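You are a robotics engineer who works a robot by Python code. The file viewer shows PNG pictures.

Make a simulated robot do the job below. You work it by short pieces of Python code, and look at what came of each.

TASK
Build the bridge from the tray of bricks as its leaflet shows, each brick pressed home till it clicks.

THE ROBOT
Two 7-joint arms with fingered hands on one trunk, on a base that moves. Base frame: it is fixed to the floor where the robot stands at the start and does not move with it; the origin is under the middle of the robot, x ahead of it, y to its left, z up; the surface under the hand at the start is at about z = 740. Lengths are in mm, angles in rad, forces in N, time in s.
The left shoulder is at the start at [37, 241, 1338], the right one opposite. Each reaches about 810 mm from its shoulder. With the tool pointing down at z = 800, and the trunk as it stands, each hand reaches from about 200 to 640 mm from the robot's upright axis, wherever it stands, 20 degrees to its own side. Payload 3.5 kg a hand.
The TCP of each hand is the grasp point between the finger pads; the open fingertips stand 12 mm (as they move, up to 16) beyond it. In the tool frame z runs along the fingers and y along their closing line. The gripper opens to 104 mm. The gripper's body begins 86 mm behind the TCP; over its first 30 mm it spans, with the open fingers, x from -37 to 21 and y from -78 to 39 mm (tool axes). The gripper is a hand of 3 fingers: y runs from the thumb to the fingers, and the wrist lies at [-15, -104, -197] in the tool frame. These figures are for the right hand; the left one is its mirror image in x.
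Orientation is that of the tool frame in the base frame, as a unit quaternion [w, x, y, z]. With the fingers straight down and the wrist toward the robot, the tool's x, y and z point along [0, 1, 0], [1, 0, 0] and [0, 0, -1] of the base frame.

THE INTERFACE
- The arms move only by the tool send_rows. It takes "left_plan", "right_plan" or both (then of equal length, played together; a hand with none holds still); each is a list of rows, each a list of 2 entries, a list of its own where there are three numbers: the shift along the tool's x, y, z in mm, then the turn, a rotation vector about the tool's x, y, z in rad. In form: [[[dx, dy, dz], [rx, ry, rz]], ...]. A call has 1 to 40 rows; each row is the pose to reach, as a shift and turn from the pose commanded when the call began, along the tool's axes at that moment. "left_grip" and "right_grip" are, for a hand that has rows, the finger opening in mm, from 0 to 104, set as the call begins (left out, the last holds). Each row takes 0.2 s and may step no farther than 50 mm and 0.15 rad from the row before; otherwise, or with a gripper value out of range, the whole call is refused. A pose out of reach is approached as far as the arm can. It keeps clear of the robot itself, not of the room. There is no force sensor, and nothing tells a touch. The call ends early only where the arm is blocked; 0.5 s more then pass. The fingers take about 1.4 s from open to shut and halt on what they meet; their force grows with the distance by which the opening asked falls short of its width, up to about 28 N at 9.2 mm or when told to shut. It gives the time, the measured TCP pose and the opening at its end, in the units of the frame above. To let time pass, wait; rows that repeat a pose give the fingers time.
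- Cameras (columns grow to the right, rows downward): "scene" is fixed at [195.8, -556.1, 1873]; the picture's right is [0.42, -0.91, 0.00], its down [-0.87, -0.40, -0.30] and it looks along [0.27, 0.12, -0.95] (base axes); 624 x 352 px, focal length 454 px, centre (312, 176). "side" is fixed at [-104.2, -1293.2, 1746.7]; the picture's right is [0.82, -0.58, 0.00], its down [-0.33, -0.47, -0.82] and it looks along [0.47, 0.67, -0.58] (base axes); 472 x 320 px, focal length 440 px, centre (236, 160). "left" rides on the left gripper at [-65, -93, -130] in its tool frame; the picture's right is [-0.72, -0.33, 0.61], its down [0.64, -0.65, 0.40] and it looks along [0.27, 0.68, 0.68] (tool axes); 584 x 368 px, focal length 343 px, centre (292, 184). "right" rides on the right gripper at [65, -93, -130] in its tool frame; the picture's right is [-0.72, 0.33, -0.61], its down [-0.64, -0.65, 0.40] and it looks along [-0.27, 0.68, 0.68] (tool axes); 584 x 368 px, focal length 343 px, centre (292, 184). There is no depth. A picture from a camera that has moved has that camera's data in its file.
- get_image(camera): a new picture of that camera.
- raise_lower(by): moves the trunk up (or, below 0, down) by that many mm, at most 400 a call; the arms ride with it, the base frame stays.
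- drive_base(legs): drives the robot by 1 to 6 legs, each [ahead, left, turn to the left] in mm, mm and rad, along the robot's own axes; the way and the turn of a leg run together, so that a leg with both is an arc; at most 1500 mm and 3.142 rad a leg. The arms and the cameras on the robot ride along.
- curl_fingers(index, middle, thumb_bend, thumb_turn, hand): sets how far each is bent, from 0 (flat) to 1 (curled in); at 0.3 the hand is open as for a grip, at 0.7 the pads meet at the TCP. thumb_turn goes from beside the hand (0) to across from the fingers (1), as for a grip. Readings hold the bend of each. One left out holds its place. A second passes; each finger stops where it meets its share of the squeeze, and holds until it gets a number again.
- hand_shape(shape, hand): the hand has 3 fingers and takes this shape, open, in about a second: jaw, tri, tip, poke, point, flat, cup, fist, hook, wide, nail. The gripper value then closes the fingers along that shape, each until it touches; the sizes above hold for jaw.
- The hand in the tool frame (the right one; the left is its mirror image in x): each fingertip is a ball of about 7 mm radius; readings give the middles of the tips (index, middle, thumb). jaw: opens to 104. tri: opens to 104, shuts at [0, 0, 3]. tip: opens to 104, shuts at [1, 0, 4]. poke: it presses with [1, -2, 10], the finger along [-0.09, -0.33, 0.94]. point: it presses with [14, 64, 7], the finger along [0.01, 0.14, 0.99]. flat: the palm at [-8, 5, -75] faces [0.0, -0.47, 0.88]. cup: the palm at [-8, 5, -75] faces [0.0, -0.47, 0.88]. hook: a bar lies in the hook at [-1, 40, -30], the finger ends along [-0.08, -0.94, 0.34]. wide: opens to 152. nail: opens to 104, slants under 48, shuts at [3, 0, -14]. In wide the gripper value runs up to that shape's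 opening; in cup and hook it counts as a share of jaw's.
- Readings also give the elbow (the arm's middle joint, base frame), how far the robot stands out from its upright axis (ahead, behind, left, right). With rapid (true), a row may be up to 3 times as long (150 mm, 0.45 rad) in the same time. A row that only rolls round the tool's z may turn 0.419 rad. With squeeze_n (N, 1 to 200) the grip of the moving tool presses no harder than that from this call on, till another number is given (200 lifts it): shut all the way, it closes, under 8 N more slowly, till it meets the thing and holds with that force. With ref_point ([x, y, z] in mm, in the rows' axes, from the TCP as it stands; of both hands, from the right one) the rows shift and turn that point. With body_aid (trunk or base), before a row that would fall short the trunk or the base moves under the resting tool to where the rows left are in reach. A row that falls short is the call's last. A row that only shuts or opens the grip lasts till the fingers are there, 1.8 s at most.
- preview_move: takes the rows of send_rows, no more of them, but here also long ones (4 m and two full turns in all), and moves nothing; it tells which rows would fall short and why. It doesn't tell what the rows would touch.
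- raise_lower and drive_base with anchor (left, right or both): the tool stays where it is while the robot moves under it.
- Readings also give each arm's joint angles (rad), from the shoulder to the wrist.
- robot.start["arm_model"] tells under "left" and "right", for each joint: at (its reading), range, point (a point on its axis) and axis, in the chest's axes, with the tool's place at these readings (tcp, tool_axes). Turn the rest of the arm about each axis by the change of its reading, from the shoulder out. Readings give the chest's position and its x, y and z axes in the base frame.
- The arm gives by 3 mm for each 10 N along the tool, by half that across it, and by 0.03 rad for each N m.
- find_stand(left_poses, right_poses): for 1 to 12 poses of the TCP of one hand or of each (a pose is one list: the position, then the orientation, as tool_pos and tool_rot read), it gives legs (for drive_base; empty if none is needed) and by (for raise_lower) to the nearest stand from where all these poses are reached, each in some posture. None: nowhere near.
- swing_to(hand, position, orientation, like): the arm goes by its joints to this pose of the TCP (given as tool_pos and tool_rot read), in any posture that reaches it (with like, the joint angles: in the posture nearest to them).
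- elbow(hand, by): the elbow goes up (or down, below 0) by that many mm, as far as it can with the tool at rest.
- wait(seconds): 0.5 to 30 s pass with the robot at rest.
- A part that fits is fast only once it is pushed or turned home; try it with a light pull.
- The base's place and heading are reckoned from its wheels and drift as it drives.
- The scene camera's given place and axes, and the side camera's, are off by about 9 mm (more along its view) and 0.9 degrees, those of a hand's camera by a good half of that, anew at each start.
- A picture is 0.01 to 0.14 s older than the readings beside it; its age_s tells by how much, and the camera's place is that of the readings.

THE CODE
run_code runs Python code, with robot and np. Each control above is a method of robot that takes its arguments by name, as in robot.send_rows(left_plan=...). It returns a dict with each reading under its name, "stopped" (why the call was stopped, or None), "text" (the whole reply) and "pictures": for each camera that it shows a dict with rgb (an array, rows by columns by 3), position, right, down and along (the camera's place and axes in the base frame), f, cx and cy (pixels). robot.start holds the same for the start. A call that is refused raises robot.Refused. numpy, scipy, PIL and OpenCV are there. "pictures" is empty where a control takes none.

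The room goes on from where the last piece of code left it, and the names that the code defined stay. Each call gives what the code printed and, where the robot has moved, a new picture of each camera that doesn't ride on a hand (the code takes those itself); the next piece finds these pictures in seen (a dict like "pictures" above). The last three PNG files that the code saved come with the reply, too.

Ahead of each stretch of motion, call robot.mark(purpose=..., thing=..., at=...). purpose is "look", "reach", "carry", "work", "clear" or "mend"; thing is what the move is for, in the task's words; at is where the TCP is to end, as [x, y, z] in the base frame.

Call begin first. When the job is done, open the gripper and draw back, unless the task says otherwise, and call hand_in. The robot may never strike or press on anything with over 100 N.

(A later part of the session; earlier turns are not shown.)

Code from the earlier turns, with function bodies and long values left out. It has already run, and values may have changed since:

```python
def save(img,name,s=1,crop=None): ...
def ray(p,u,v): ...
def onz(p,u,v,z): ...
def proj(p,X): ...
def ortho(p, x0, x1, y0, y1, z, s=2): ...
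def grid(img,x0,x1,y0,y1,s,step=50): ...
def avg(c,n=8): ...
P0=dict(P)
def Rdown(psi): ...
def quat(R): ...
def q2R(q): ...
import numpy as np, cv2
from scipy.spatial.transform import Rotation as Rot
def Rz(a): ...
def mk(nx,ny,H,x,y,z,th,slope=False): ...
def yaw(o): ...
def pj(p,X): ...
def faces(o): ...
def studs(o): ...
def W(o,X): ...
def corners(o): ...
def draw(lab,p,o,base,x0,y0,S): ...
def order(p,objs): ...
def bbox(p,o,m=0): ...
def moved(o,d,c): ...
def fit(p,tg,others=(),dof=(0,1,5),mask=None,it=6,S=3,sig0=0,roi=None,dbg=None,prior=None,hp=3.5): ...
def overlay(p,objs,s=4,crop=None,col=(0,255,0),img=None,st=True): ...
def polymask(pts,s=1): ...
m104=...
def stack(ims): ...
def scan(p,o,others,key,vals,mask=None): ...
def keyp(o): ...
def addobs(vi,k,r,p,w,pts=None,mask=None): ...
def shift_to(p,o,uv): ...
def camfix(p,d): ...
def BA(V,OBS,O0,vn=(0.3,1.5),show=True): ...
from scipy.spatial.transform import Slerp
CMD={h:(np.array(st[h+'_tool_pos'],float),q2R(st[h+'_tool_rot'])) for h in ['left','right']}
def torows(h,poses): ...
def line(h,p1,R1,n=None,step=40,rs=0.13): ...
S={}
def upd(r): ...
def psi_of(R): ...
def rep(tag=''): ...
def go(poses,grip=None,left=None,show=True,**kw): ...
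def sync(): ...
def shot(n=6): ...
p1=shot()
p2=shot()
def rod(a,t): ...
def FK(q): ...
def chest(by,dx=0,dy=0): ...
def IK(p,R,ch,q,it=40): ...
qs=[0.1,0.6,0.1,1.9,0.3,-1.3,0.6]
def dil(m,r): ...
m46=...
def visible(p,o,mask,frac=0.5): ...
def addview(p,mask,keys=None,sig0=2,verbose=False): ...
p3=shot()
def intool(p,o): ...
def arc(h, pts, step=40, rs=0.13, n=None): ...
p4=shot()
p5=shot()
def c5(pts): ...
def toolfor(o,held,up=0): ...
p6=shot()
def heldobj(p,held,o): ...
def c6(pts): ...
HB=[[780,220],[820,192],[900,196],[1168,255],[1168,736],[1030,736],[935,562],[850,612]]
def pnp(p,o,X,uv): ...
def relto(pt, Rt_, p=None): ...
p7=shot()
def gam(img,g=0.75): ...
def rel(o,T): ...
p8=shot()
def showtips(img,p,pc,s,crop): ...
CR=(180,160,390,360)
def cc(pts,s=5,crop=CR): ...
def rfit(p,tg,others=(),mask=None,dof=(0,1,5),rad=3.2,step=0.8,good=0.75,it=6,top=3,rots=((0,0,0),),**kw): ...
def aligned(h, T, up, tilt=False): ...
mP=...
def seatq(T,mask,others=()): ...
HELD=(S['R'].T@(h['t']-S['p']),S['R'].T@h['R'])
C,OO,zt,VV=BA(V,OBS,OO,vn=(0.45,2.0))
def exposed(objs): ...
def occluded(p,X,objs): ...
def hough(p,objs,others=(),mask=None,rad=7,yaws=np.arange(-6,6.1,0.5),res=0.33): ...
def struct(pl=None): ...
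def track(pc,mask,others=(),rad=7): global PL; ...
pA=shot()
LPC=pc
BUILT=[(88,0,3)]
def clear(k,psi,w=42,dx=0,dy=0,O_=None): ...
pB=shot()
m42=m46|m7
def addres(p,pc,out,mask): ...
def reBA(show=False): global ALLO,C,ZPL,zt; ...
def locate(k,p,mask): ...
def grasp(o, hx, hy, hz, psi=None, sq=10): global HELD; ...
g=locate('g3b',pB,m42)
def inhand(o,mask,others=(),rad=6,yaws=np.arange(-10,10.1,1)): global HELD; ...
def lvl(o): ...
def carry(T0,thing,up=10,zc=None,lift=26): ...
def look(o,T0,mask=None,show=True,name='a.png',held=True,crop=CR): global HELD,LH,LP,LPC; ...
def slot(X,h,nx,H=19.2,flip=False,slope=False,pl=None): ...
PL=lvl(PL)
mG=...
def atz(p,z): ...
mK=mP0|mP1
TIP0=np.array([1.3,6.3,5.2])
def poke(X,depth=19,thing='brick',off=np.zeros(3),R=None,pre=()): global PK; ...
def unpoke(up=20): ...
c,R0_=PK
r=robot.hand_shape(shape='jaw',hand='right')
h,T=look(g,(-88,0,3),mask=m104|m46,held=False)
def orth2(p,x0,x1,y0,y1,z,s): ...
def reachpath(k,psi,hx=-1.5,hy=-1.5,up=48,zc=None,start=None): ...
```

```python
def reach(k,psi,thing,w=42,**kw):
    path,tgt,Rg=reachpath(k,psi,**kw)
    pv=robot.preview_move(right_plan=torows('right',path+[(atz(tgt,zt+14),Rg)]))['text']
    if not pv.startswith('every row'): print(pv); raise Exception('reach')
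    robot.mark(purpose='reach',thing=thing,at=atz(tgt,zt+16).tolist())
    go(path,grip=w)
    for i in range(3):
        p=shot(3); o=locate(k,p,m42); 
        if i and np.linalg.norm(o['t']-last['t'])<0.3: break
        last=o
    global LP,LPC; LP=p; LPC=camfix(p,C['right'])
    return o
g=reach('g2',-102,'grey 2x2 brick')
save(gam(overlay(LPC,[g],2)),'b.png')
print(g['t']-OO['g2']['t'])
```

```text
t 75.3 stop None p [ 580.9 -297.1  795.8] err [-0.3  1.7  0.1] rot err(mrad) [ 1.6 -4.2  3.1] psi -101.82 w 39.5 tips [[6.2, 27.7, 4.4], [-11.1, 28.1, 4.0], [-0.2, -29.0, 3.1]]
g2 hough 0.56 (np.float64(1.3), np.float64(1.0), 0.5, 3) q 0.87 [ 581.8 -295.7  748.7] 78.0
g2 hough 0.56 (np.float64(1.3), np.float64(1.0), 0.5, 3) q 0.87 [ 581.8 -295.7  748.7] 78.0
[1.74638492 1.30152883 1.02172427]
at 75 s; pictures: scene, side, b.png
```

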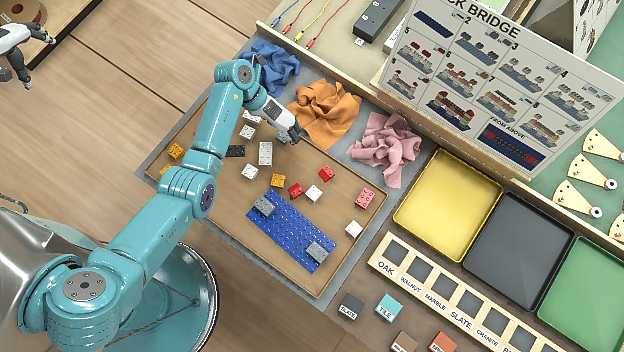

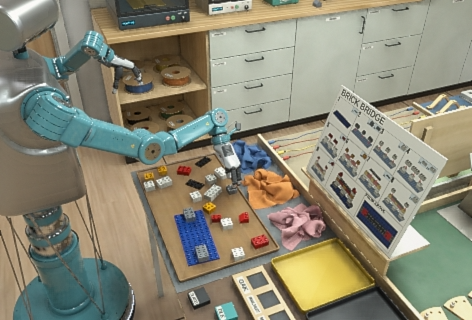

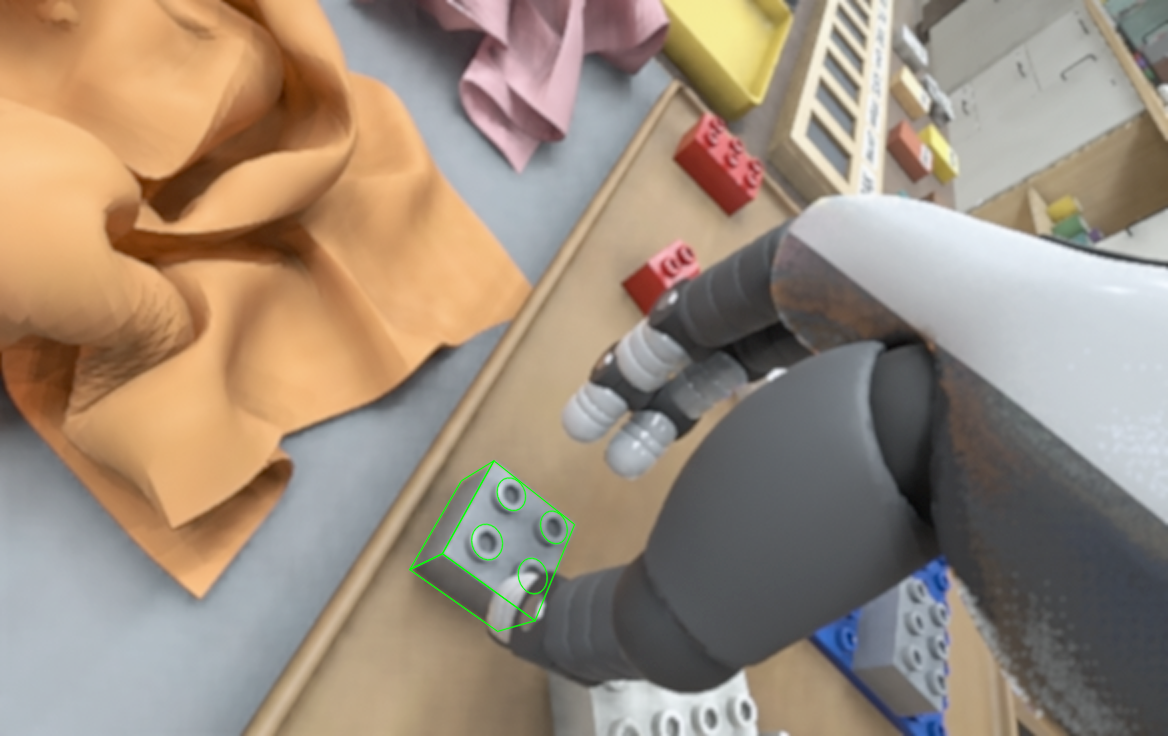

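```python
grasp(g,-1.5,-1.5,16.5)
p,pc,h=inhand(g,mG); print(h['t'])
save(showtips(gam(overlay(pc,[h],4,CR)),p,pc,4,np.array(CR)),'b.png')
assert 12<S['right_grip_width']<28 and abs(HELD[0][2]-18)<4
PL=lvl(PL); PL['t'][2]=zt
carry((0,0,2),'grey 2x2 brick'); OO.pop('g2')
h,T=look(g,(0,0,2),mask=mG)
```

```text
t 76.5 stop None p [ 582.1 -296.3  763.8] err [-1.1  2.8 -1.3] rot err(mrad) [ 1.8 -2.2  6.1] psi -101.82 w 39.5 tips [[6.2, 27.7, 4.4], [-11.1, 28.1, 4.0], [-0.2, -29.0, 3.1]]
 t 77.6 stop None p [ 583.6 -299.3  766.6] err [ 0.4 -0.2  1.5] rot err(mrad) [-0.4 -4.   4.1] psi -101.93 w 17.8 tips [[5.4, 16.5, 5.2], [-10.6, 16.1, 4.8], [-0.3, -22.1, 4.3]]
held hough 0.5 (np.float64(0.0), np.float64(3.0), 0.0, 3) q 0.79 [-3.67 -4.   19.53] [  0.5  -0.7 -88.8] sd 3.2
[ 580.90970668 -294.6392774   747.06140284]
 t 80.0 stop None p [ 359.  -416.3  783.1] err [-1.4  2.9 -0.5] rot err(mrad) [-1.7  2.3  7. ] psi -106.44 w 16.8 tips [[5.2, 13.8, 5.0], [-10.2, 15.9, 3.8], [0.5, -19.4, 3.1]]
held hough 0.49 (np.float64(-0.3), np.float64(-3.6), 3.0, 3) q 0.64 [-1.59 -2.71 16.71] [  1.3   1.  -92.5] sd 3.5
plate hough 0.49 (np.float64(2.3), np.float64(0.0), 0.0, 32) q 0.7 [ 360.1 -414.3  747.8] 72.16 [-0.002  0.     1.   ]
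q 0.68 rel (array([ 0.39,  2.26, 12.26]), array([ 0.59, -1.47,  3.72]))
at 80 s; pictures: scene, side, b.png, a.png
```

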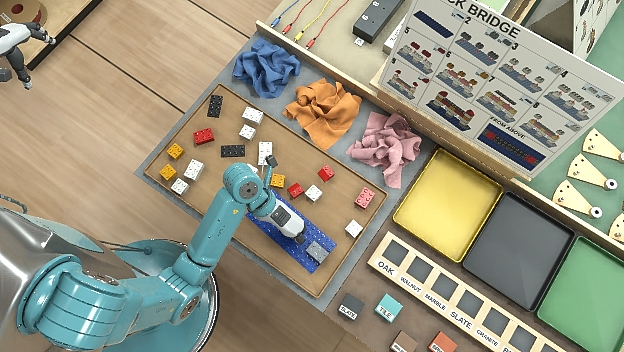

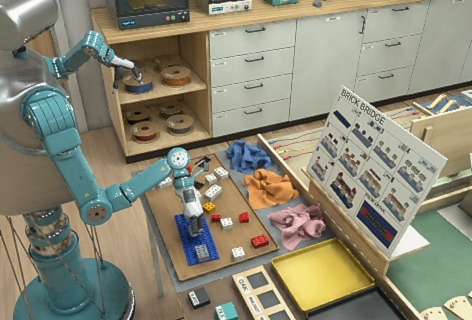

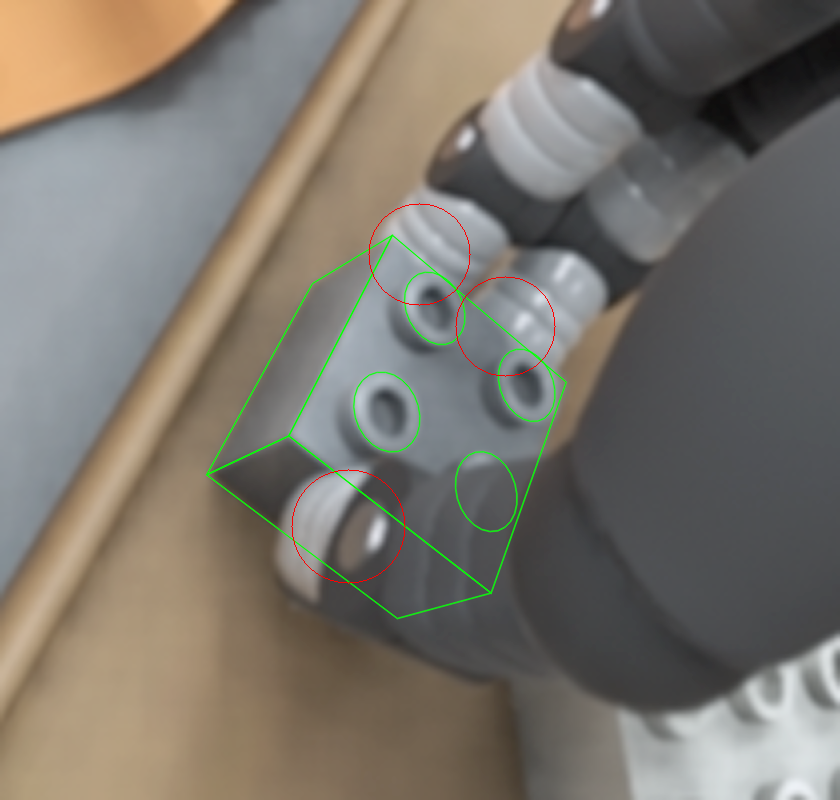

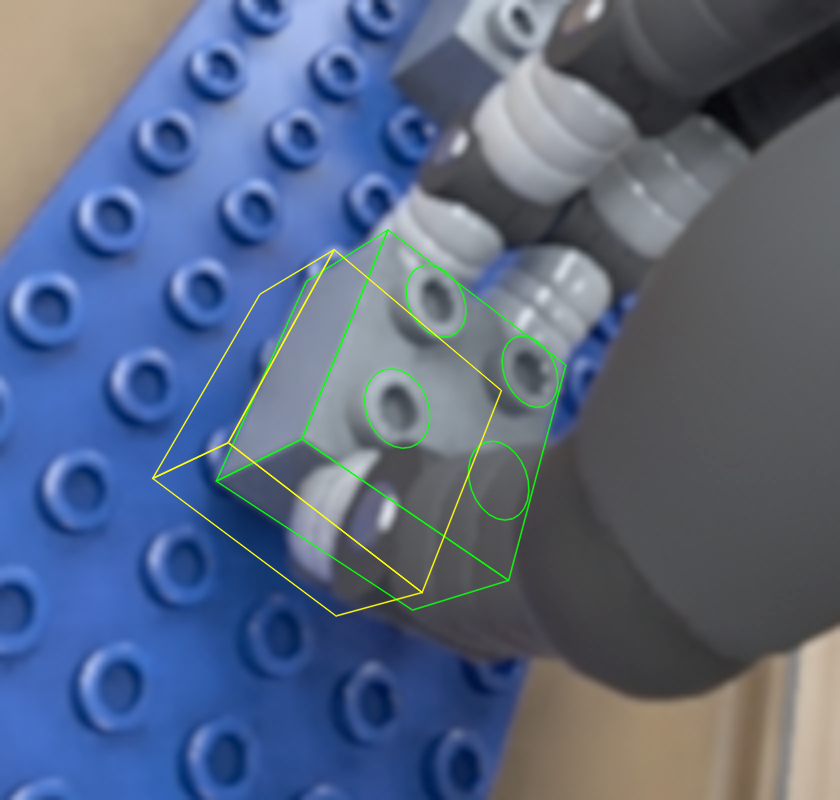

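```python
def camR(p):
    u,_,vt=np.linalg.svd(np.stack([p['right'],p['down'],p['along']],1)); return u@vt
ms=[(v['tR'].T@(v['position']-v['tp']),v['tR'].T@camR(v)) for v in [p1,p2,p3,p4,p5,p6,p7,p8,pA,pB,p,LP]]
for m in ms: print(m[0].round(1),(Rot.from_matrix(m[1]@ms[0][1].T).as_rotvec()*1000).round(1))
MT=np.median([m[0] for m in ms],0); MR=Rot.from_matrix([m[1] for m in ms[:10]]).mean().as_matrix()
def shot(n=6):
    p=avg('right',n); p['cam']='right'; p['tR']=camR(p)@MR.T; p['tp']=p['position']-p['tR']@MT
    S['p']=p['tp'].copy(); S['R']=p['tR'].copy(); p['tips']=np.array(S['right_fingertips']); p['w']=S['right_grip_width']; return p
mG2=dil(polymask([cc([(378,225),(415,185),(418,160),(445,120),(478,98),(528,58),(556,10),(575,0)],4)+HB+cc([(800,645),(720,697),(640,702),(560,665),(490,662),(420,637),(340,600),(295,570),(285,520),(300,480),(335,455),(385,443),(440,455),(490,455),(555,448),(580,400),(572,362),(545,345),(500,303),(460,278),(420,252)],4)],2),2)
h,T=look(g,(0,0,2),mask=mG2)
print(S['p'],S['right_joint angles'])
```

```text
[  62.7  -92.7 -128.8] [0. 0. 0.]
[  64.3  -93.  -129.9] [-0.7 -1.5 -2.1]
[  64.1  -93.2 -129.1] [-3.7  0.6  1.7]
[  63.2  -94.  -130. ] [ 1.   2.6 -1.4]
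[  64.5  -95.3 -128.5] [-2.  -0.1  0.9]
[  65.1  -93.5 -130.2] [-1.9  1.9  1.2]
[  64.4  -93.5 -128.7] [-1.5  1.7  2.5]
[  64.6  -94.9 -126.3] [-0.2  2.1  0.9]
[  64.2  -93.6 -128.8] [-4.6  0.2 -0.1]
[  63.7  -93.1 -130.1] [-0.6  0.1 -0.4]
[  63.2  -93.6 -128.2] [-4.3 -1.3 -1.5]
[  65.4  -92.4 -130.6] [-2.8 -0.   3.7]
held hough 0.44 (np.float64(1.0), np.float64(2.3), -1.0, 3) q 0.78 [-2.39 -4.3  18.24] [  2.    1.3 -92.3] sd 5.7
plate hough 0.5 (np.float64(0.0), np.float64(0.0), 0.0, 33) q 0.71 [ 360.1 -414.3  747.8] 72.15 [-0.002  0.     1.   ]
q 0.78 rel (array([ 0.85,  2.1 , 12.52]), array([ 0.53, -2.02,  3.56]))
[ 359.45670224 -417.57745636  784.95227817] [0.195, 0.058, 0.197, 1.927, -0.66, -1.97, 1.384]
at 80 s; pictures: a.png
```

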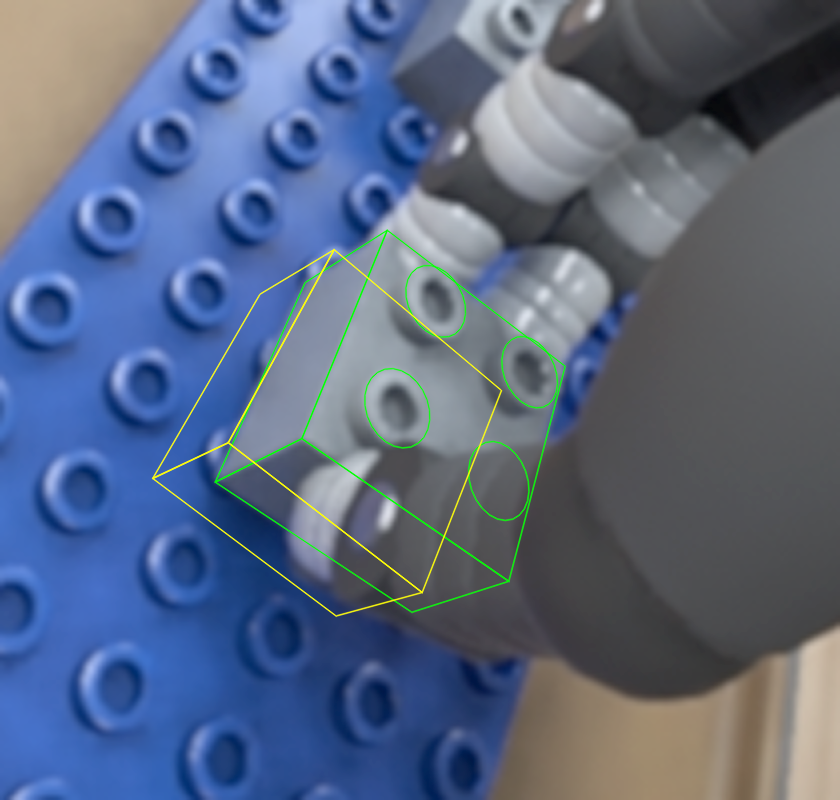

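```python
MT=np.array([64.7,-93.2,-129.5])
robot.mark(purpose='work',thing='grey 2x2 brick',at=aligned(h,T,0)[0].tolist())
AL=[aligned(h,T,z) for z in [8,5,2.5,0.5]]
go(AL)
h,T=look(g,(0,0,2),mask=mG2); print(S['p']-CMD['right'][0])
```

```text
t 81.3 stop None p [ 361.  -420.1  772.8] err [-0.8  0.6  1.2] rot err(mrad) [-3.6  2.7  4.4] psi -110.15 w 16.8 tips [[6.2, 14.1, 4.8], [-10.2, 15.9, 3.8], [-0.7, -20.7, 3.1]]
held hough 0.41 (np.float64(-2.0), np.float64(-1.6), 0.0, 3) q 0.81 [-1.99 -4.04 15.92] [  1.4   1.9 -92.4] sd 4.1
plate hough 0.49 (np.float64(0.3), np.float64(-1.6), 0.0, 31) q 0.71 [ 360.4 -416.   747.6] 72.28 [0. 0. 1.]
q 0.83 rel (array([0.38, 0.31, 3.36]), array([-0.12, -1.99, -0.16]))
[-1.20709961  0.49312245  1.31133257]
at 81 s; pictures: scene, side, a.png
```

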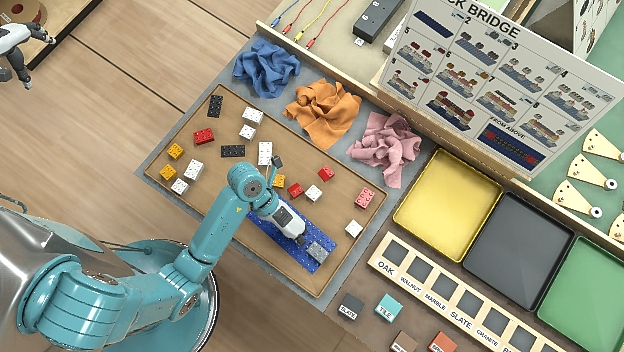

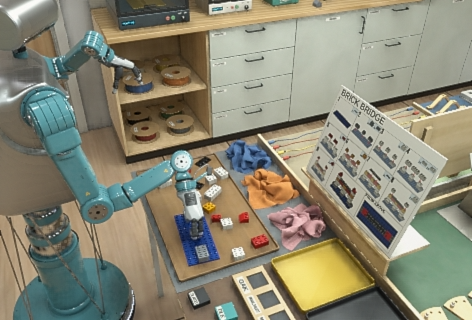

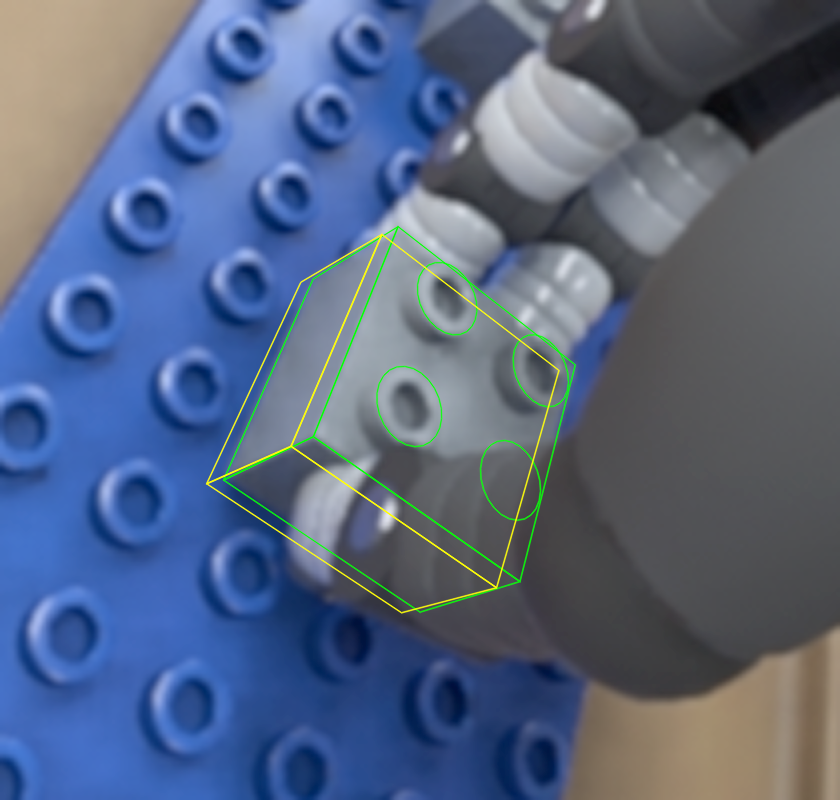

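```python
def release(h,w=38,extra=0,R=None):
    # opens, rises so that the fingertips clear the studs, and drifts to where the index will start its press
    p0_,R0_=CMD['right']; R1_=R0_ if R is None else R; off=p0_-S['p']; top=h['t'][2]+h['H']+4.2
    c=atz(h['t']-R1_@TIP0+np.r_[off[:2],0],top+19+extra)
    rows=[(p0_+[0,0,2.5],R0_),(p0_+[0,0,5],R0_),(atz(p0_,(p0_[2]+5+c[2])/2+3),R0_),(c,R1_)]
    pv=robot.preview_move(right_plan=torows('right',rows))['text']
    if not pv.startswith('every row'): print(pv)
    go(rows,grip=w)
    r=robot.hand_shape(shape='poke',hand='right'); upd(r); print('poke tip',S['right_fingertips'][0])
def poke(X,force=34,thing='brick',travel=2.6):
    global PK
    p0_,R0_=CMD['right']; off=p0_-S['p']; off[2]=0
    c=X-R0_@TIP0+off; robot.mark(purpose='work',thing=thing,at=(c+R0_@[0,11,10]).tolist())
    dep=8+travel+0.3*force
    pr=[(0,-1),(3.5,3.5),(7.5,8),(10.5,12.5),(10.5,(12.5+dep)/2),(10.5-0.06*(force-15),dep)]
    go([(c+R0_@[0,y,z],R0_) for y,z in pr]); print('press force about',round((S['p'][2]-CMD['right'][0][2])/0.3),'N')
    PK=(c,R0_,travel)
def unpoke(up=16,thing='brick'):
    c,R0_,tr=PK; robot.mark(purpose='clear',thing=thing,at=(c+[0,0,up]).tolist())
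    go([(c+R0_@[0,y,z],R0_) for y,z in [(10.5,12.5+tr),(7,8+tr),(3,3.5+tr),(-1,-1+tr),(-2,-up)]])
    r=robot.hand_shape(shape='jaw',hand='right'); upd(r)
release(h)
h,T=look(g,(0,0,2),mask=mK,held=False)
```

```text
t 82.5 stop None p [ 361.1 -408.6  801.6] err [-1.3  1.1  1.9] rot err(mrad) [0.7 3.9 4.4] psi -110.15 w 36.4 tips [[6.2, 26.1, 4.6], [-10.2, 26.4, 3.3], [-1.4, -27.2, 3.1]]
poke tip [1.8, 3.4, 4.1]
plate hough 0.48 (np.float64(0.3), np.float64(-0.7), 0.0, 42) q 0.73 [ 360.3 -416.8  746.9] 72.2 [-0.001 -0.001  1.   ]
q 0.86 rel (array([-0.72,  0.66,  2.08]), array([-0.48, -0.57, -0.11]))
at 84 s; pictures: scene, side, a.png
```

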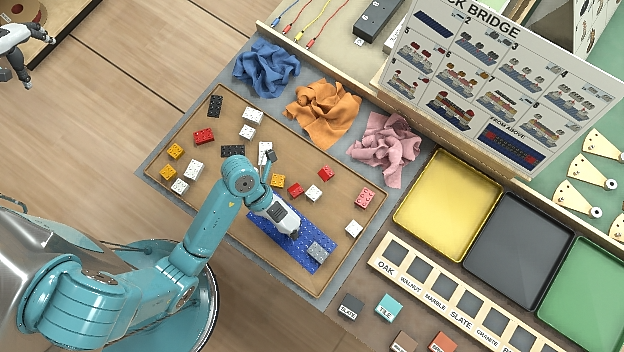

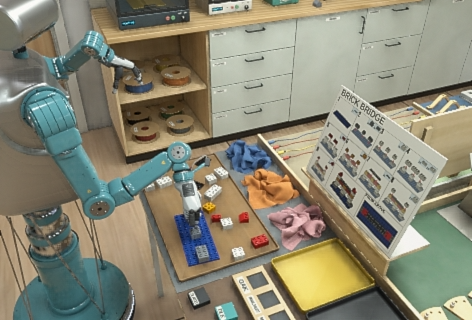

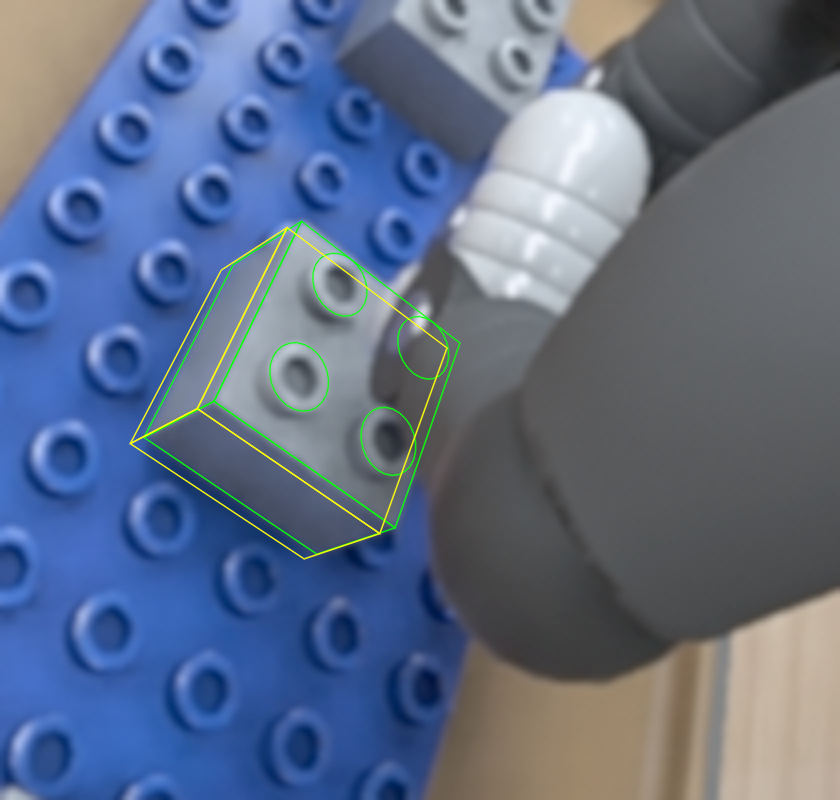

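```python
def poke(X,force=34,thing='brick',travel=2.6):
    global PK
    p0_,R0_=CMD['right']; off=p0_-S['p']; off[2]=0
    tip=np.array(S['right_fingertips'][0])*[0.5,0.85,0.5]+[0.8,0.7,2.2]; L=tip[1]+4.5
    c=X-R0_@tip+off; robot.mark(purpose='work',thing=thing,at=(c+R0_@[0,L,10]).tolist())
    dep=7.5+travel+0.3*force
    pr=[(0,-1),(L*0.3,3.5),(L*0.7,8),(L,12.5),(L,(12.5+dep)/2),(L-0.06*(force-15),dep)]
    go([(c+R0_@[0,y,z],R0_) for y,z in pr]); print('press force about',round((S['p'][2]-CMD['right'][0][2])/0.3),'N')
    PK=(c,R0_,travel,L)
def unpoke(up=16,thing='brick'):
    c,R0_,tr,L=PK; robot.mark(purpose='clear',thing=thing,at=(c+[0,0,up]).tolist())
    go([(c+R0_@[0,y,z],R0_) for y,z in [(L,12+tr),(L-3.5,8+tr),(L-7.5,3.5+tr),(L-11,-1+tr),(L-12,-up)]])
    r=robot.hand_shape(shape='jaw',hand='right'); upd(r)
poke(W(T,[0,0,19.2+2.8+7]),32,'grey 2x2 brick')
h,T=look(g,(0,0,2),mask=mP,held=False); seatq(T,mP,struct()[1:]); print(intool(LP,h)[0])
```

```text
t 85.8 stop None p [ 356.4 -421.6  779.6] err [-2.2 -1.7 12.7] rot err(mrad) [-15.9  -9.3  -1.9] psi -110.51 w 0.1 tips [[3.4, -4.2, 1.0], [-9.5, -4.2, -46.5], [5.9, -4.2, -41.2]]
press force about 42 N
plate hough 0.5 (np.float64(-0.3), np.float64(1.3), 0.0, 37) q 0.73 [ 360.  -415.3  748.1] 72.24 [-0.001  0.001  1.   ]
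q 0.73 rel (array([-0.29,  0.47,  0.55]), array([ 3.41,  0.17, -0.17]))
as seated q 0.425 shift only 0.678 [-0.73 -0.53 -0.76]
[ 0.96654294 -5.89835733 25.38072418]
at 86 s; pictures: scene, side, a.png
```

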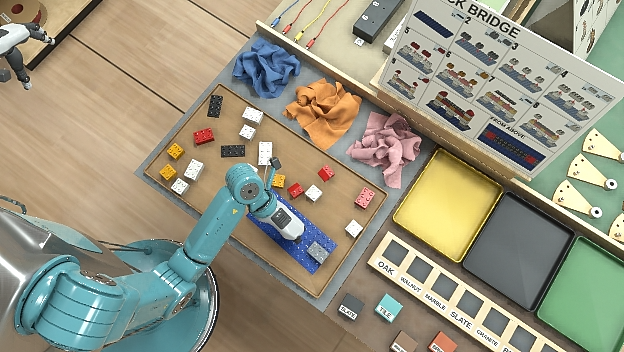

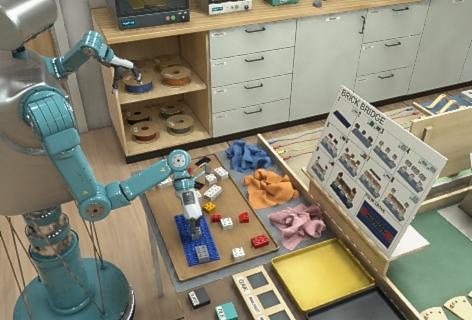

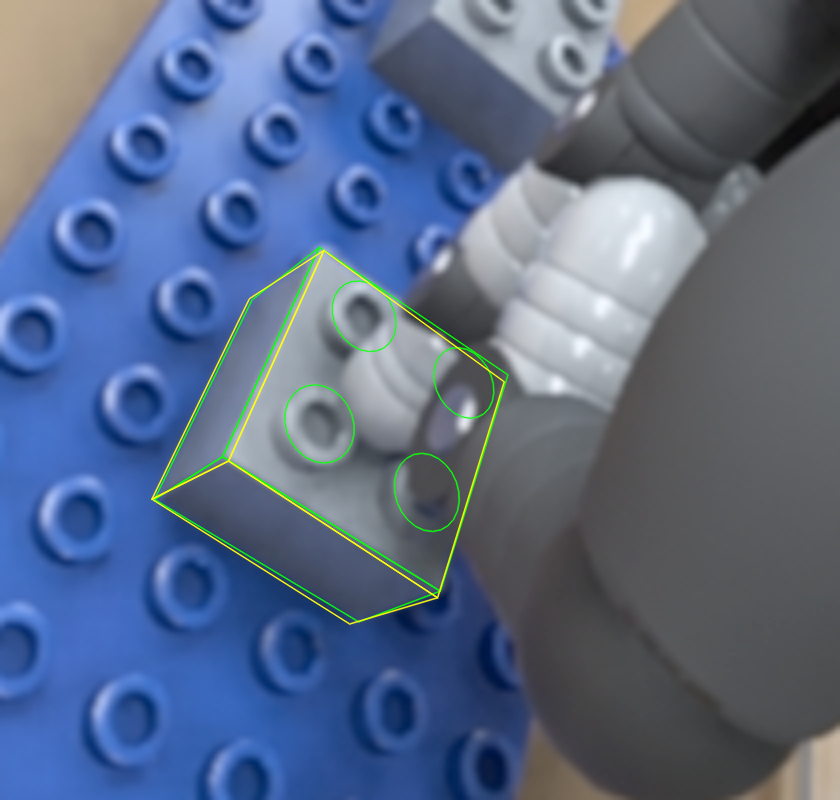

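```python
p0_,R0_=CMD['right']
go([(p0_+R0_@[-1.5,0,1],R0_),(p0_+R0_@[-2.5,0,3],R0_)])
h,T=look(g,(0,0,2),mask=mP,held=False); seatq(T,mP,struct()[1:]); print(intool(LP,h)[0],S['right_joint angles'])
```

```text
t 86.7 stop None p [ 356.6 -421.5  778.2] err [ 0.4 -2.5 14.3] rot err(mrad) [-17.3 -17.2   0.1] psi -110.4 w 0.1 tips [[3.1, -3.7, 1.1], [-9.5, -4.2, -46.5], [6.2, -3.9, -40.7]]
plate hough 0.5 (np.float64(-0.7), np.float64(-1.3), 0.0, 37) q 0.73 [ 359.2 -416.9  747.5] 72.21 [-0.001  0.001  1.   ]
q 0.75 rel (array([-0.29,  0.51, -0.34]), array([ 0.7 ,  0.05, -0.26]))
as seated q 0.748 shift only 0.746 [-0.44  0.34 -0.69]
[ 1.72872602 -5.46275322 26.00216581] [0.208, -0.007, 0.257, 1.904, -0.733, -1.92, 1.4]
at 87 s; pictures: scene, side, a.png
```

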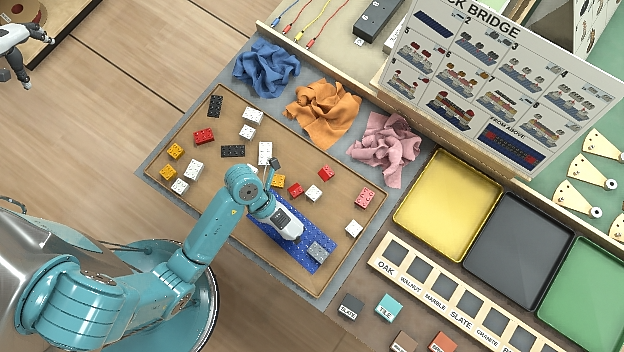

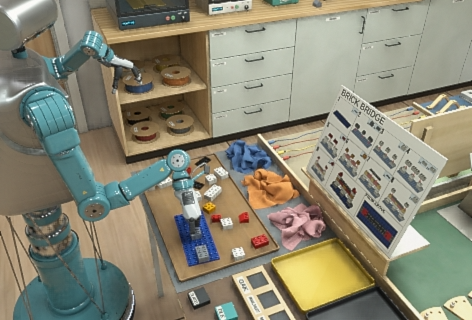

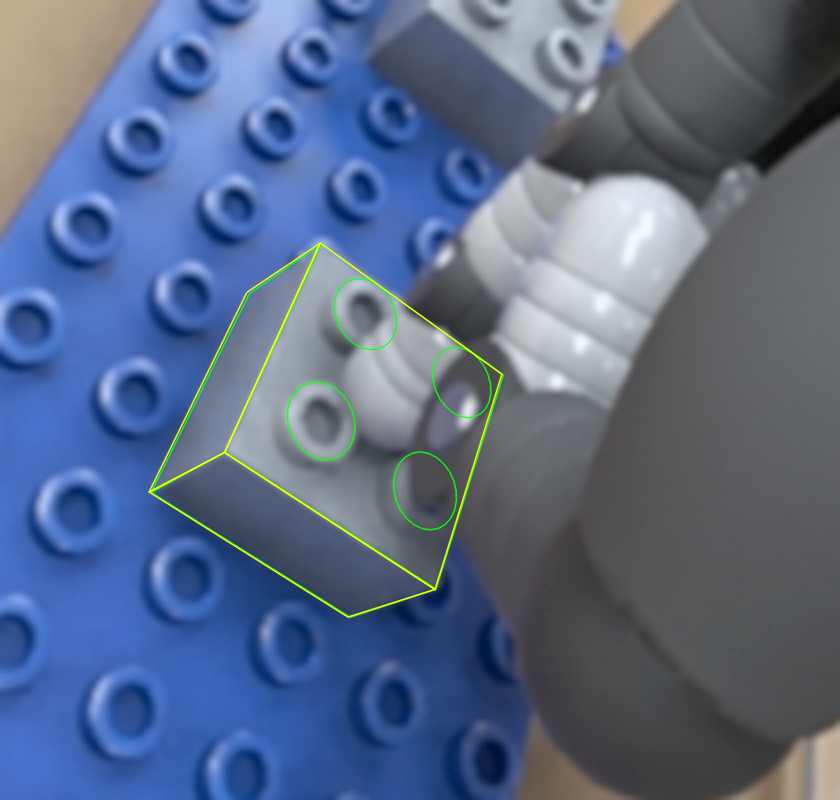

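```python
PK=(PK[0]+PK[1]@[-1.5,0,0],)+PK[1:]
unpoke(thing='grey 2x2 brick')
mO=m104|m46
h,T=look(g,(0,0,2),mask=mO,held=False); seatq(T,mO,struct()[1:])
assert abs(rel(h,T)[0][2])<1.2 and np.abs(rel(h,T)[1]).max()<1.5
BUILT.append((0,0,2))
def symm(o,psi):
    # same brick, labelled so that its long axis lies along the tool's x
    o=dict(o)
    if o['slope']: return o
    st=90 if o['nx']==2 else 180; k=np.round((psi+90-yaw(o))/st); o['R']=o['R']@Rz(k*st); return o
def take(k,psi,thing,hx=-1.5,hy=-1.5,hz=15,w=42,**kw):
    OO[k]=symm(OO[k],psi)
    o=reach(k,psi,thing,w=w,hx=hx,hy=hy,**kw)
    if np.linalg.norm(o['t'][:2]-OO[k]['t'][:2])>5: save(gam(overlay(LPC,[o],2)),'b.png'); raise Exception('moved')
    grasp(o,hx,hy,hz)
    p,pc,h=inhand(o,mGG)
    save(gam(overlay(pc,[h],3,CR)),'b.png')
    assert 11<S['right_grip_width']<28 and abs(HELD[0][2]-hz-2)<4
    OO.pop(k); return o
mGG=mG|mG2
g=take('w2c',-18,'white 2x2 brick')
```

```text
t 88.2 stop None p [ 359.6 -408.2  802.4] err [-1.4  0.9 -0.2] rot err(mrad) [-2.   0.4  4.4] psi -110.15 w 0.1 tips [[0.8, 8.4, 5.0], [-9.5, -4.2, -46.5], [6.2, -3.9, -40.7]]
plate hough 0.44 (np.float64(-1.6), np.float64(-2.6), 0.0, 40) q 0.69 [ 357.2 -419.9  747. ] 72.38 [-0. -0.  1.]
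q 0.88 rel (array([-0.26,  0.27, -0.18]), array([ 0.25,  0.23, -0.03]))
as seated q 0.875 shift only 0.877 [-0.09  0.13 -0.07]
 t 94.6 stop None p [ 469.5 -431.4  797.3] err [-0.   0.2  1.6] rot err(mrad) [1.6 1.2 3.2] psi -17.82 w 41.2 tips [[5.8, 28.4, 3.5], [-10.3, 27.6, 3.8], [-0.1, -28.8, 3.1]]
w2c hough 0.51 (np.float64(-1.6), np.float64(2.6), -0.5, 3) q 0.93 [ 465.8 -429.9  747.8] 71.6
w2c hough 0.51 (np.float64(-1.6), np.float64(2.6), -0.5, 3) q 0.93 [ 465.9 -429.9  747.7] 71.6
 t 95.6 stop None p [ 467.6 -429.   761.8] err [-0.2  1.4 -0.6] rot err(mrad) [0.  0.  7.3] psi -18.14 w 41.2 tips [[5.8, 28.4, 3.5], [-10.3, 27.6, 3.8], [-0.1, -28.8, 3.1]]
 t 96.7 stop None p [ 468.3 -430.4  763.5] err [ 0.5 -0.   1.1] rot err(mrad) [-2.1 -4.   5.7] psi -18.23 w 19.4 tips [[5.5, 17.0, 4.5], [-10.5, 17.7, 4.0], [0.3, -21.3, 3.5]]
held hough 0.45 (np.float64(0.0), np.float64(0.7), 0.0, 3) q 0.91 [-1.32 -2.72 16.25] [ 0.2 -0.3 -0. ] sd 5.9
at 97 s; pictures: scene, side, a.png, b.png
```

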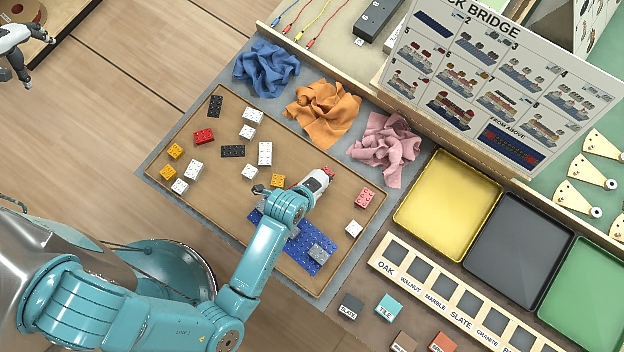

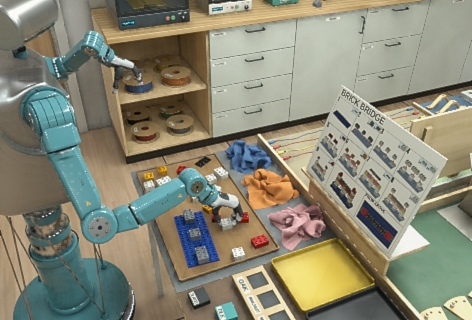

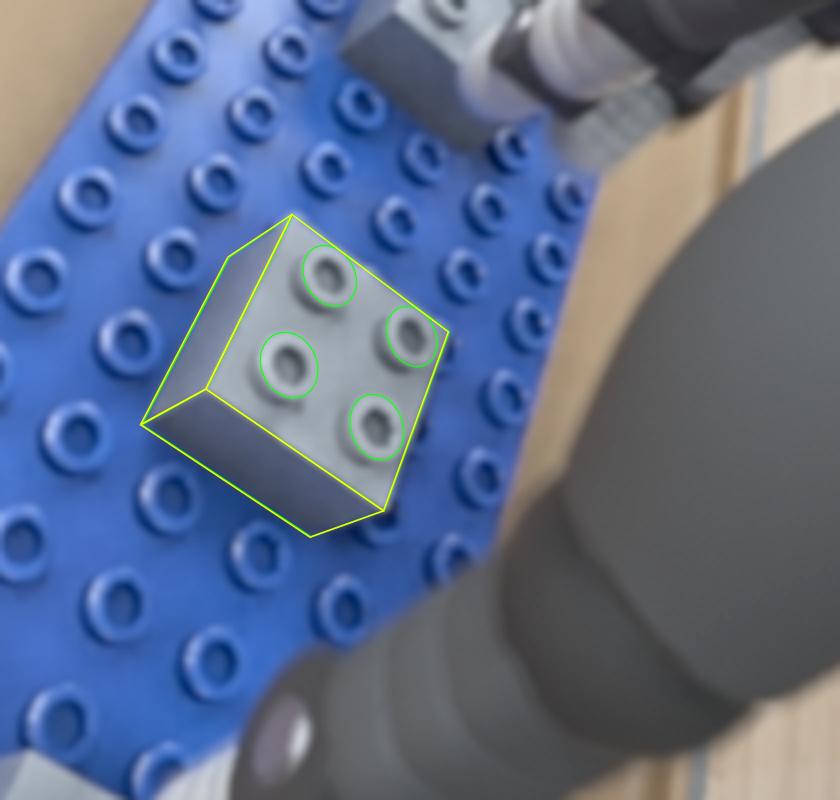

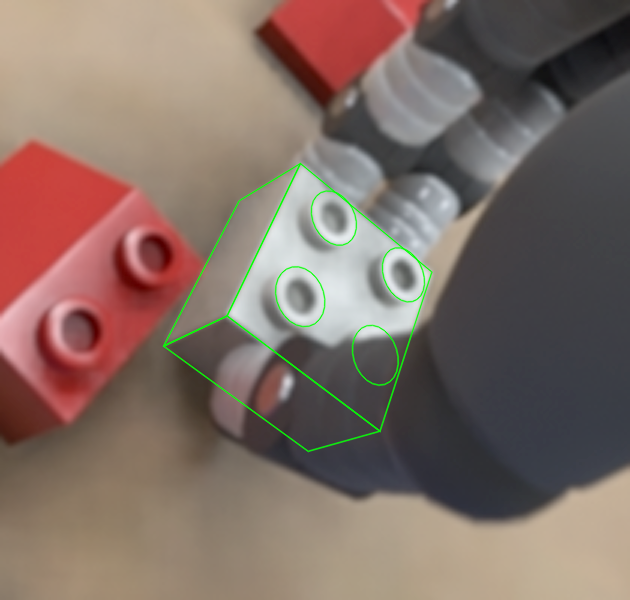

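```python
def over(T0,thing,o,**kw):
    global PL
    PL=lvl(PL); PL['t'][2]=zt
    carry(T0,thing,**kw)
    return look(o,T0,mask=mGG)
h,T=over((0,19.2,2),'white 2x2 brick',g)
```

```text
t 98.3 stop None p [ 359.5 -420.1  799.4] err [-0.6 -0.6 -0.1] rot err(mrad) [-7.2 -0.3  3.9] psi -17.41 w 21.5 tips [[6.3, 16.9, 4.2], [-11.7, 16.9, 3.4], [0.0, -19.6, 3.0]]
held hough 0.4 (np.float64(0.7), np.float64(-0.3), 1.0, 3) q 0.87 [-1.86 -2.3  16.1 ] [ 0.8 -1.2 -0.6] sd 2.8
plate hough 0.43 (np.float64(-3.3), np.float64(1.3), 0.0, 46) q 0.7 [ 354.6 -419.   746.7] 72.72 [0.007 0.002 1.   ]
q 0.89 rel (array([-1.04, -1.45, 11.16]), array([0.46, 1.84, 0.56]))
at 98 s; pictures: scene, side, a.png
```

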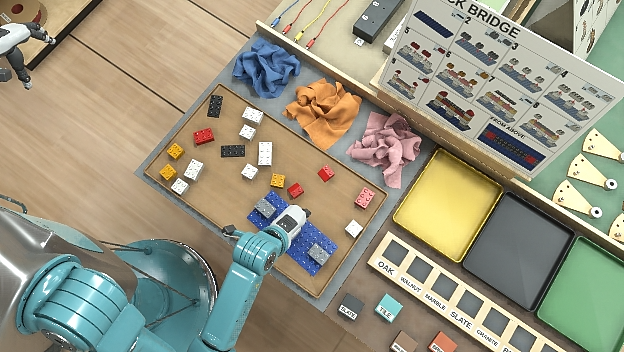

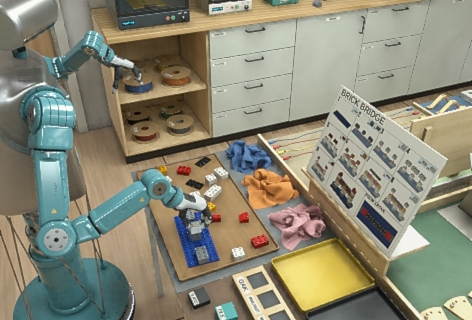

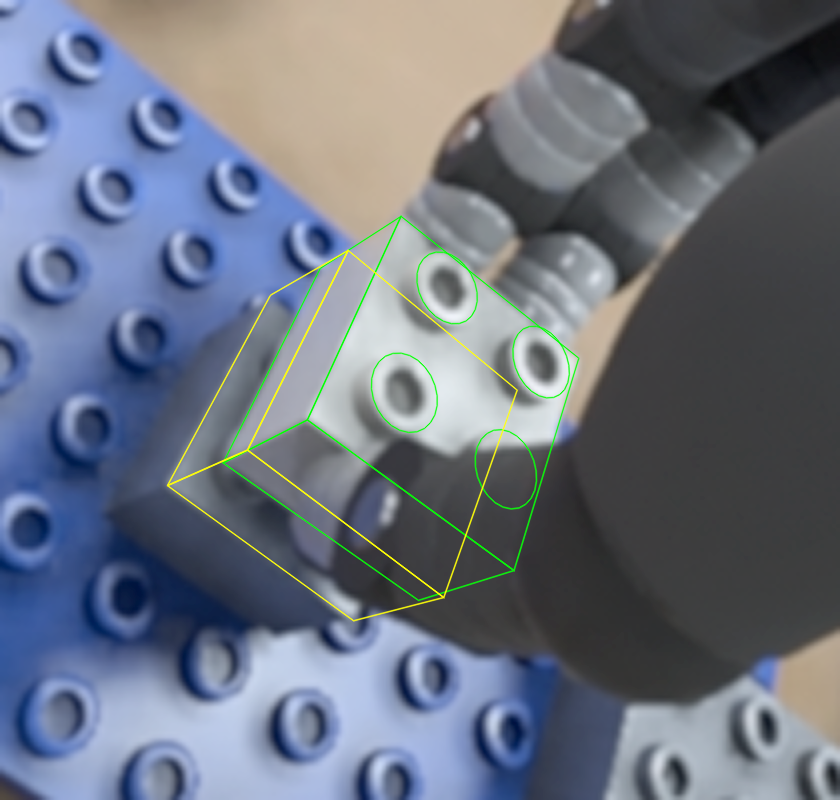

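```python
def setdown(h,T,T0,o,thing,zs=(7.5,5,3,1.2)):
    robot.mark(purpose='work',thing=thing,at=aligned(h,T,0)[0].tolist())
    go([aligned(h,T,z) for z in zs])
    h,T=look(o,T0,mask=mGG,name='b.png'); d,a=rel(h,T)
    assert np.abs(d[:2]).max()<1.3 and d[2]<4.3 and np.abs(a).max()<3.2, 'not on the studs'
    return h,T
def press(h,T0,o,thing,force=38,at=(0,0),w=38):
    release(h,w=w)
    h,T=look(o,T0,mask=mK,held=False,name='c.png'); d,a=rel(h,T)
    assert np.abs(d[:2]).max()<1.5 and d[2]<4.3 and np.abs(a).max()<4, 'not on the studs'
    zc=(7 if (T['nx']%2==0 and not T['slope']) else 4.2+6.1)
    poke(W(T,[at[0],at[1],T['H']+2.8+zc]),force,thing)
    h,T=look(o,T0,mask=mP,held=False); seatq(T,mP,struct()[1:]); print(intool(LP,h)[0].round(1))
    return h,T
T0=(0,19.2,2)
h,T=setdown(h,T,T0,g,'white 2x2 brick')
h,T=press(h,T0,g,'white 2x2 brick',force=34)
```

```text
t 99.4 stop None p [ 358.4 -418.3  791.2] err [-0.7 -0.3  1.6] rot err(mrad) [-7.7 -3.1  6.6] psi -17.82 w 21.9 tips [[6.3, 16.9, 4.2], [-11.7, 16.9, 3.4], [-0.8, -20.3, 2.5]]
held hough 0.39 (np.float64(0.0), np.float64(-0.7), -1.0, 3) q 0.89 [-1.51 -2.71 15.16] [ 0.5 -0.1 -0.7] sd 5.7
plate hough 0.48 (np.float64(-0.7), np.float64(1.3), -0.5, 44) q 0.71 [ 354.  -417.8  747. ] 72.62 [0.006 0.001 1.   ]
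q 0.9 rel (array([ 1.19, -1.09,  3.7 ]), array([-0.29,  0.58,  0.32]))
 t 101.4 stop None p [ 349.7 -417.1  818.4] err [-0.3  1.  -0.3] rot err(mrad) [-7.7 -3.1  6.6] psi -17.82 w 36.0 tips [[5.8, 25.2, 4.0], [-11.8, 25.0, 3.7], [0.2, -27.3, 3.1]]
poke tip [1.2, 4.8, 3.7]
plate hough 0.4 (np.float64(0.7), np.float64(-1.3), 0.0, 44) q 0.56 [ 354.7 -419.1  747. ] 72.86 [0.011 0.002 1.   ]
q 0.32 rel (array([-1.04, -2.42, -4.68]), array([-2.69, -3.1 ,  1.09]))
Traceback (most recent call last):
  File "code64", line 18, in <module>
    h,T=press(h,T0,g,'white 2x2 brick',force=34)
        ~~~~~^^^^^^^^^^^^^^^^^^^^^^^^^^^^^^^^^^^
  File "code64", line 11, in press
    assert np.abs(d[:2]).max()<1.5 and d[2]<4.3 and np.abs(a).max()<4, 'not on the studs'
           ^^^^^^^^^^^^^^^^^^^^^^^^^^^^^^^^^^^^^^^^^^^^^^^^^^^^^^^^^^
AssertionError: not on the studs
at 103 s; pictures: scene, side, b.png, c.png
```

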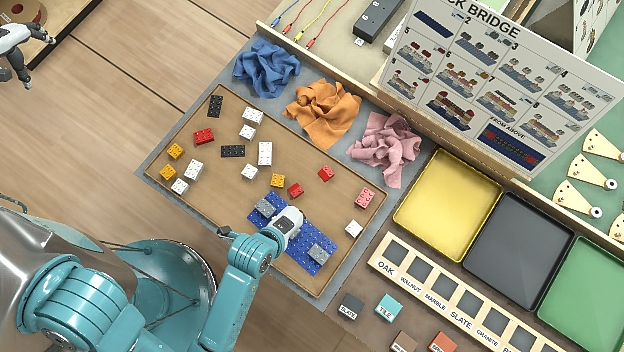

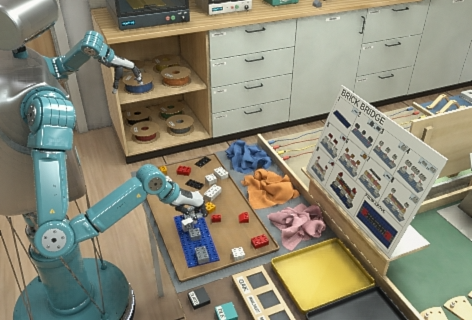

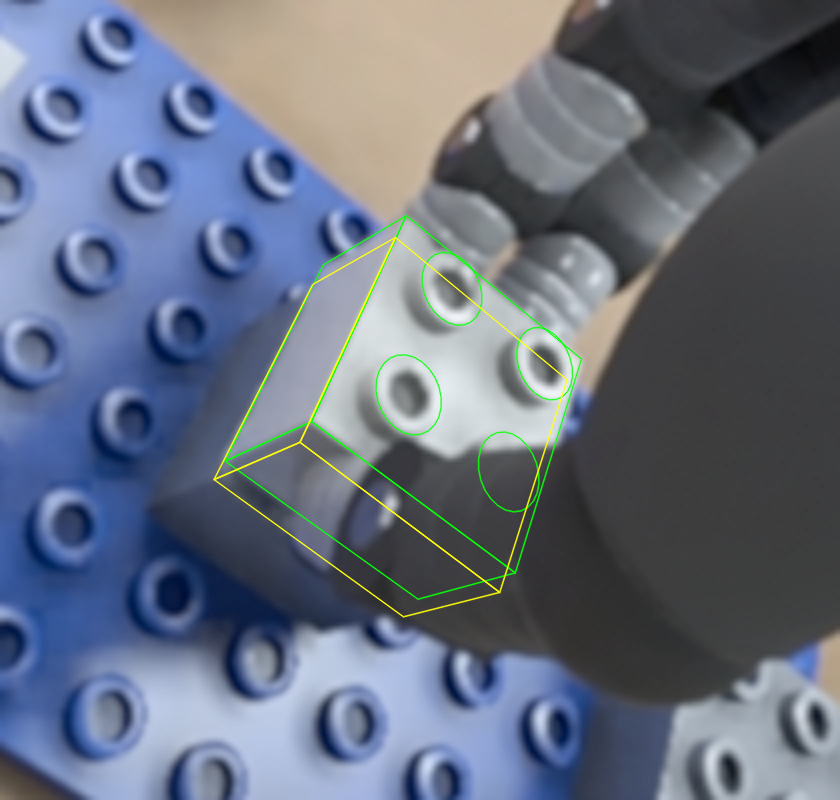

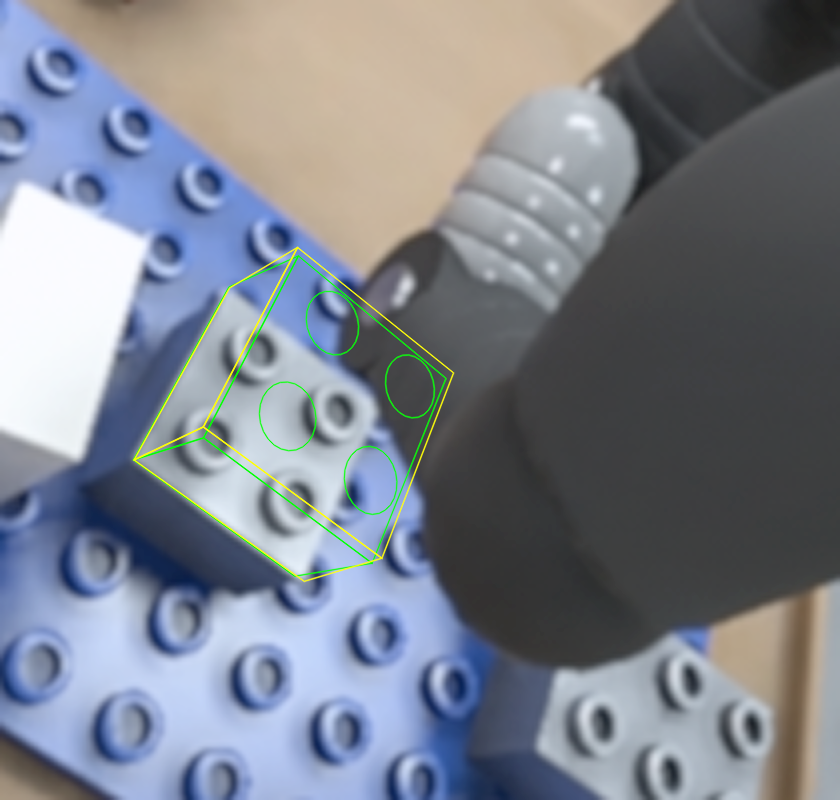

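```python
print(S['right_fingertips'],S['right_bend'])
p=shot(); pc=camfix(p,C['right'])
save(gam(p['rgb'],1.0),'a.png',4,(60,100,380,368))
q=avg('side',4); save(q['rgb'],'b.png',10,(160,180,240,275))
q=avg('scene',4); save(q['rgb'],'c.png',9,(235,180,345,280))
```

```text
[[1.2, 4.8, 3.7], [-10.0, -2.8, -43.9], [13.2, 2.0, -36.1]] [0.67, 0.91, 1.0, 0.9]
at 103 s; pictures: a.png, b.png, c.png
```

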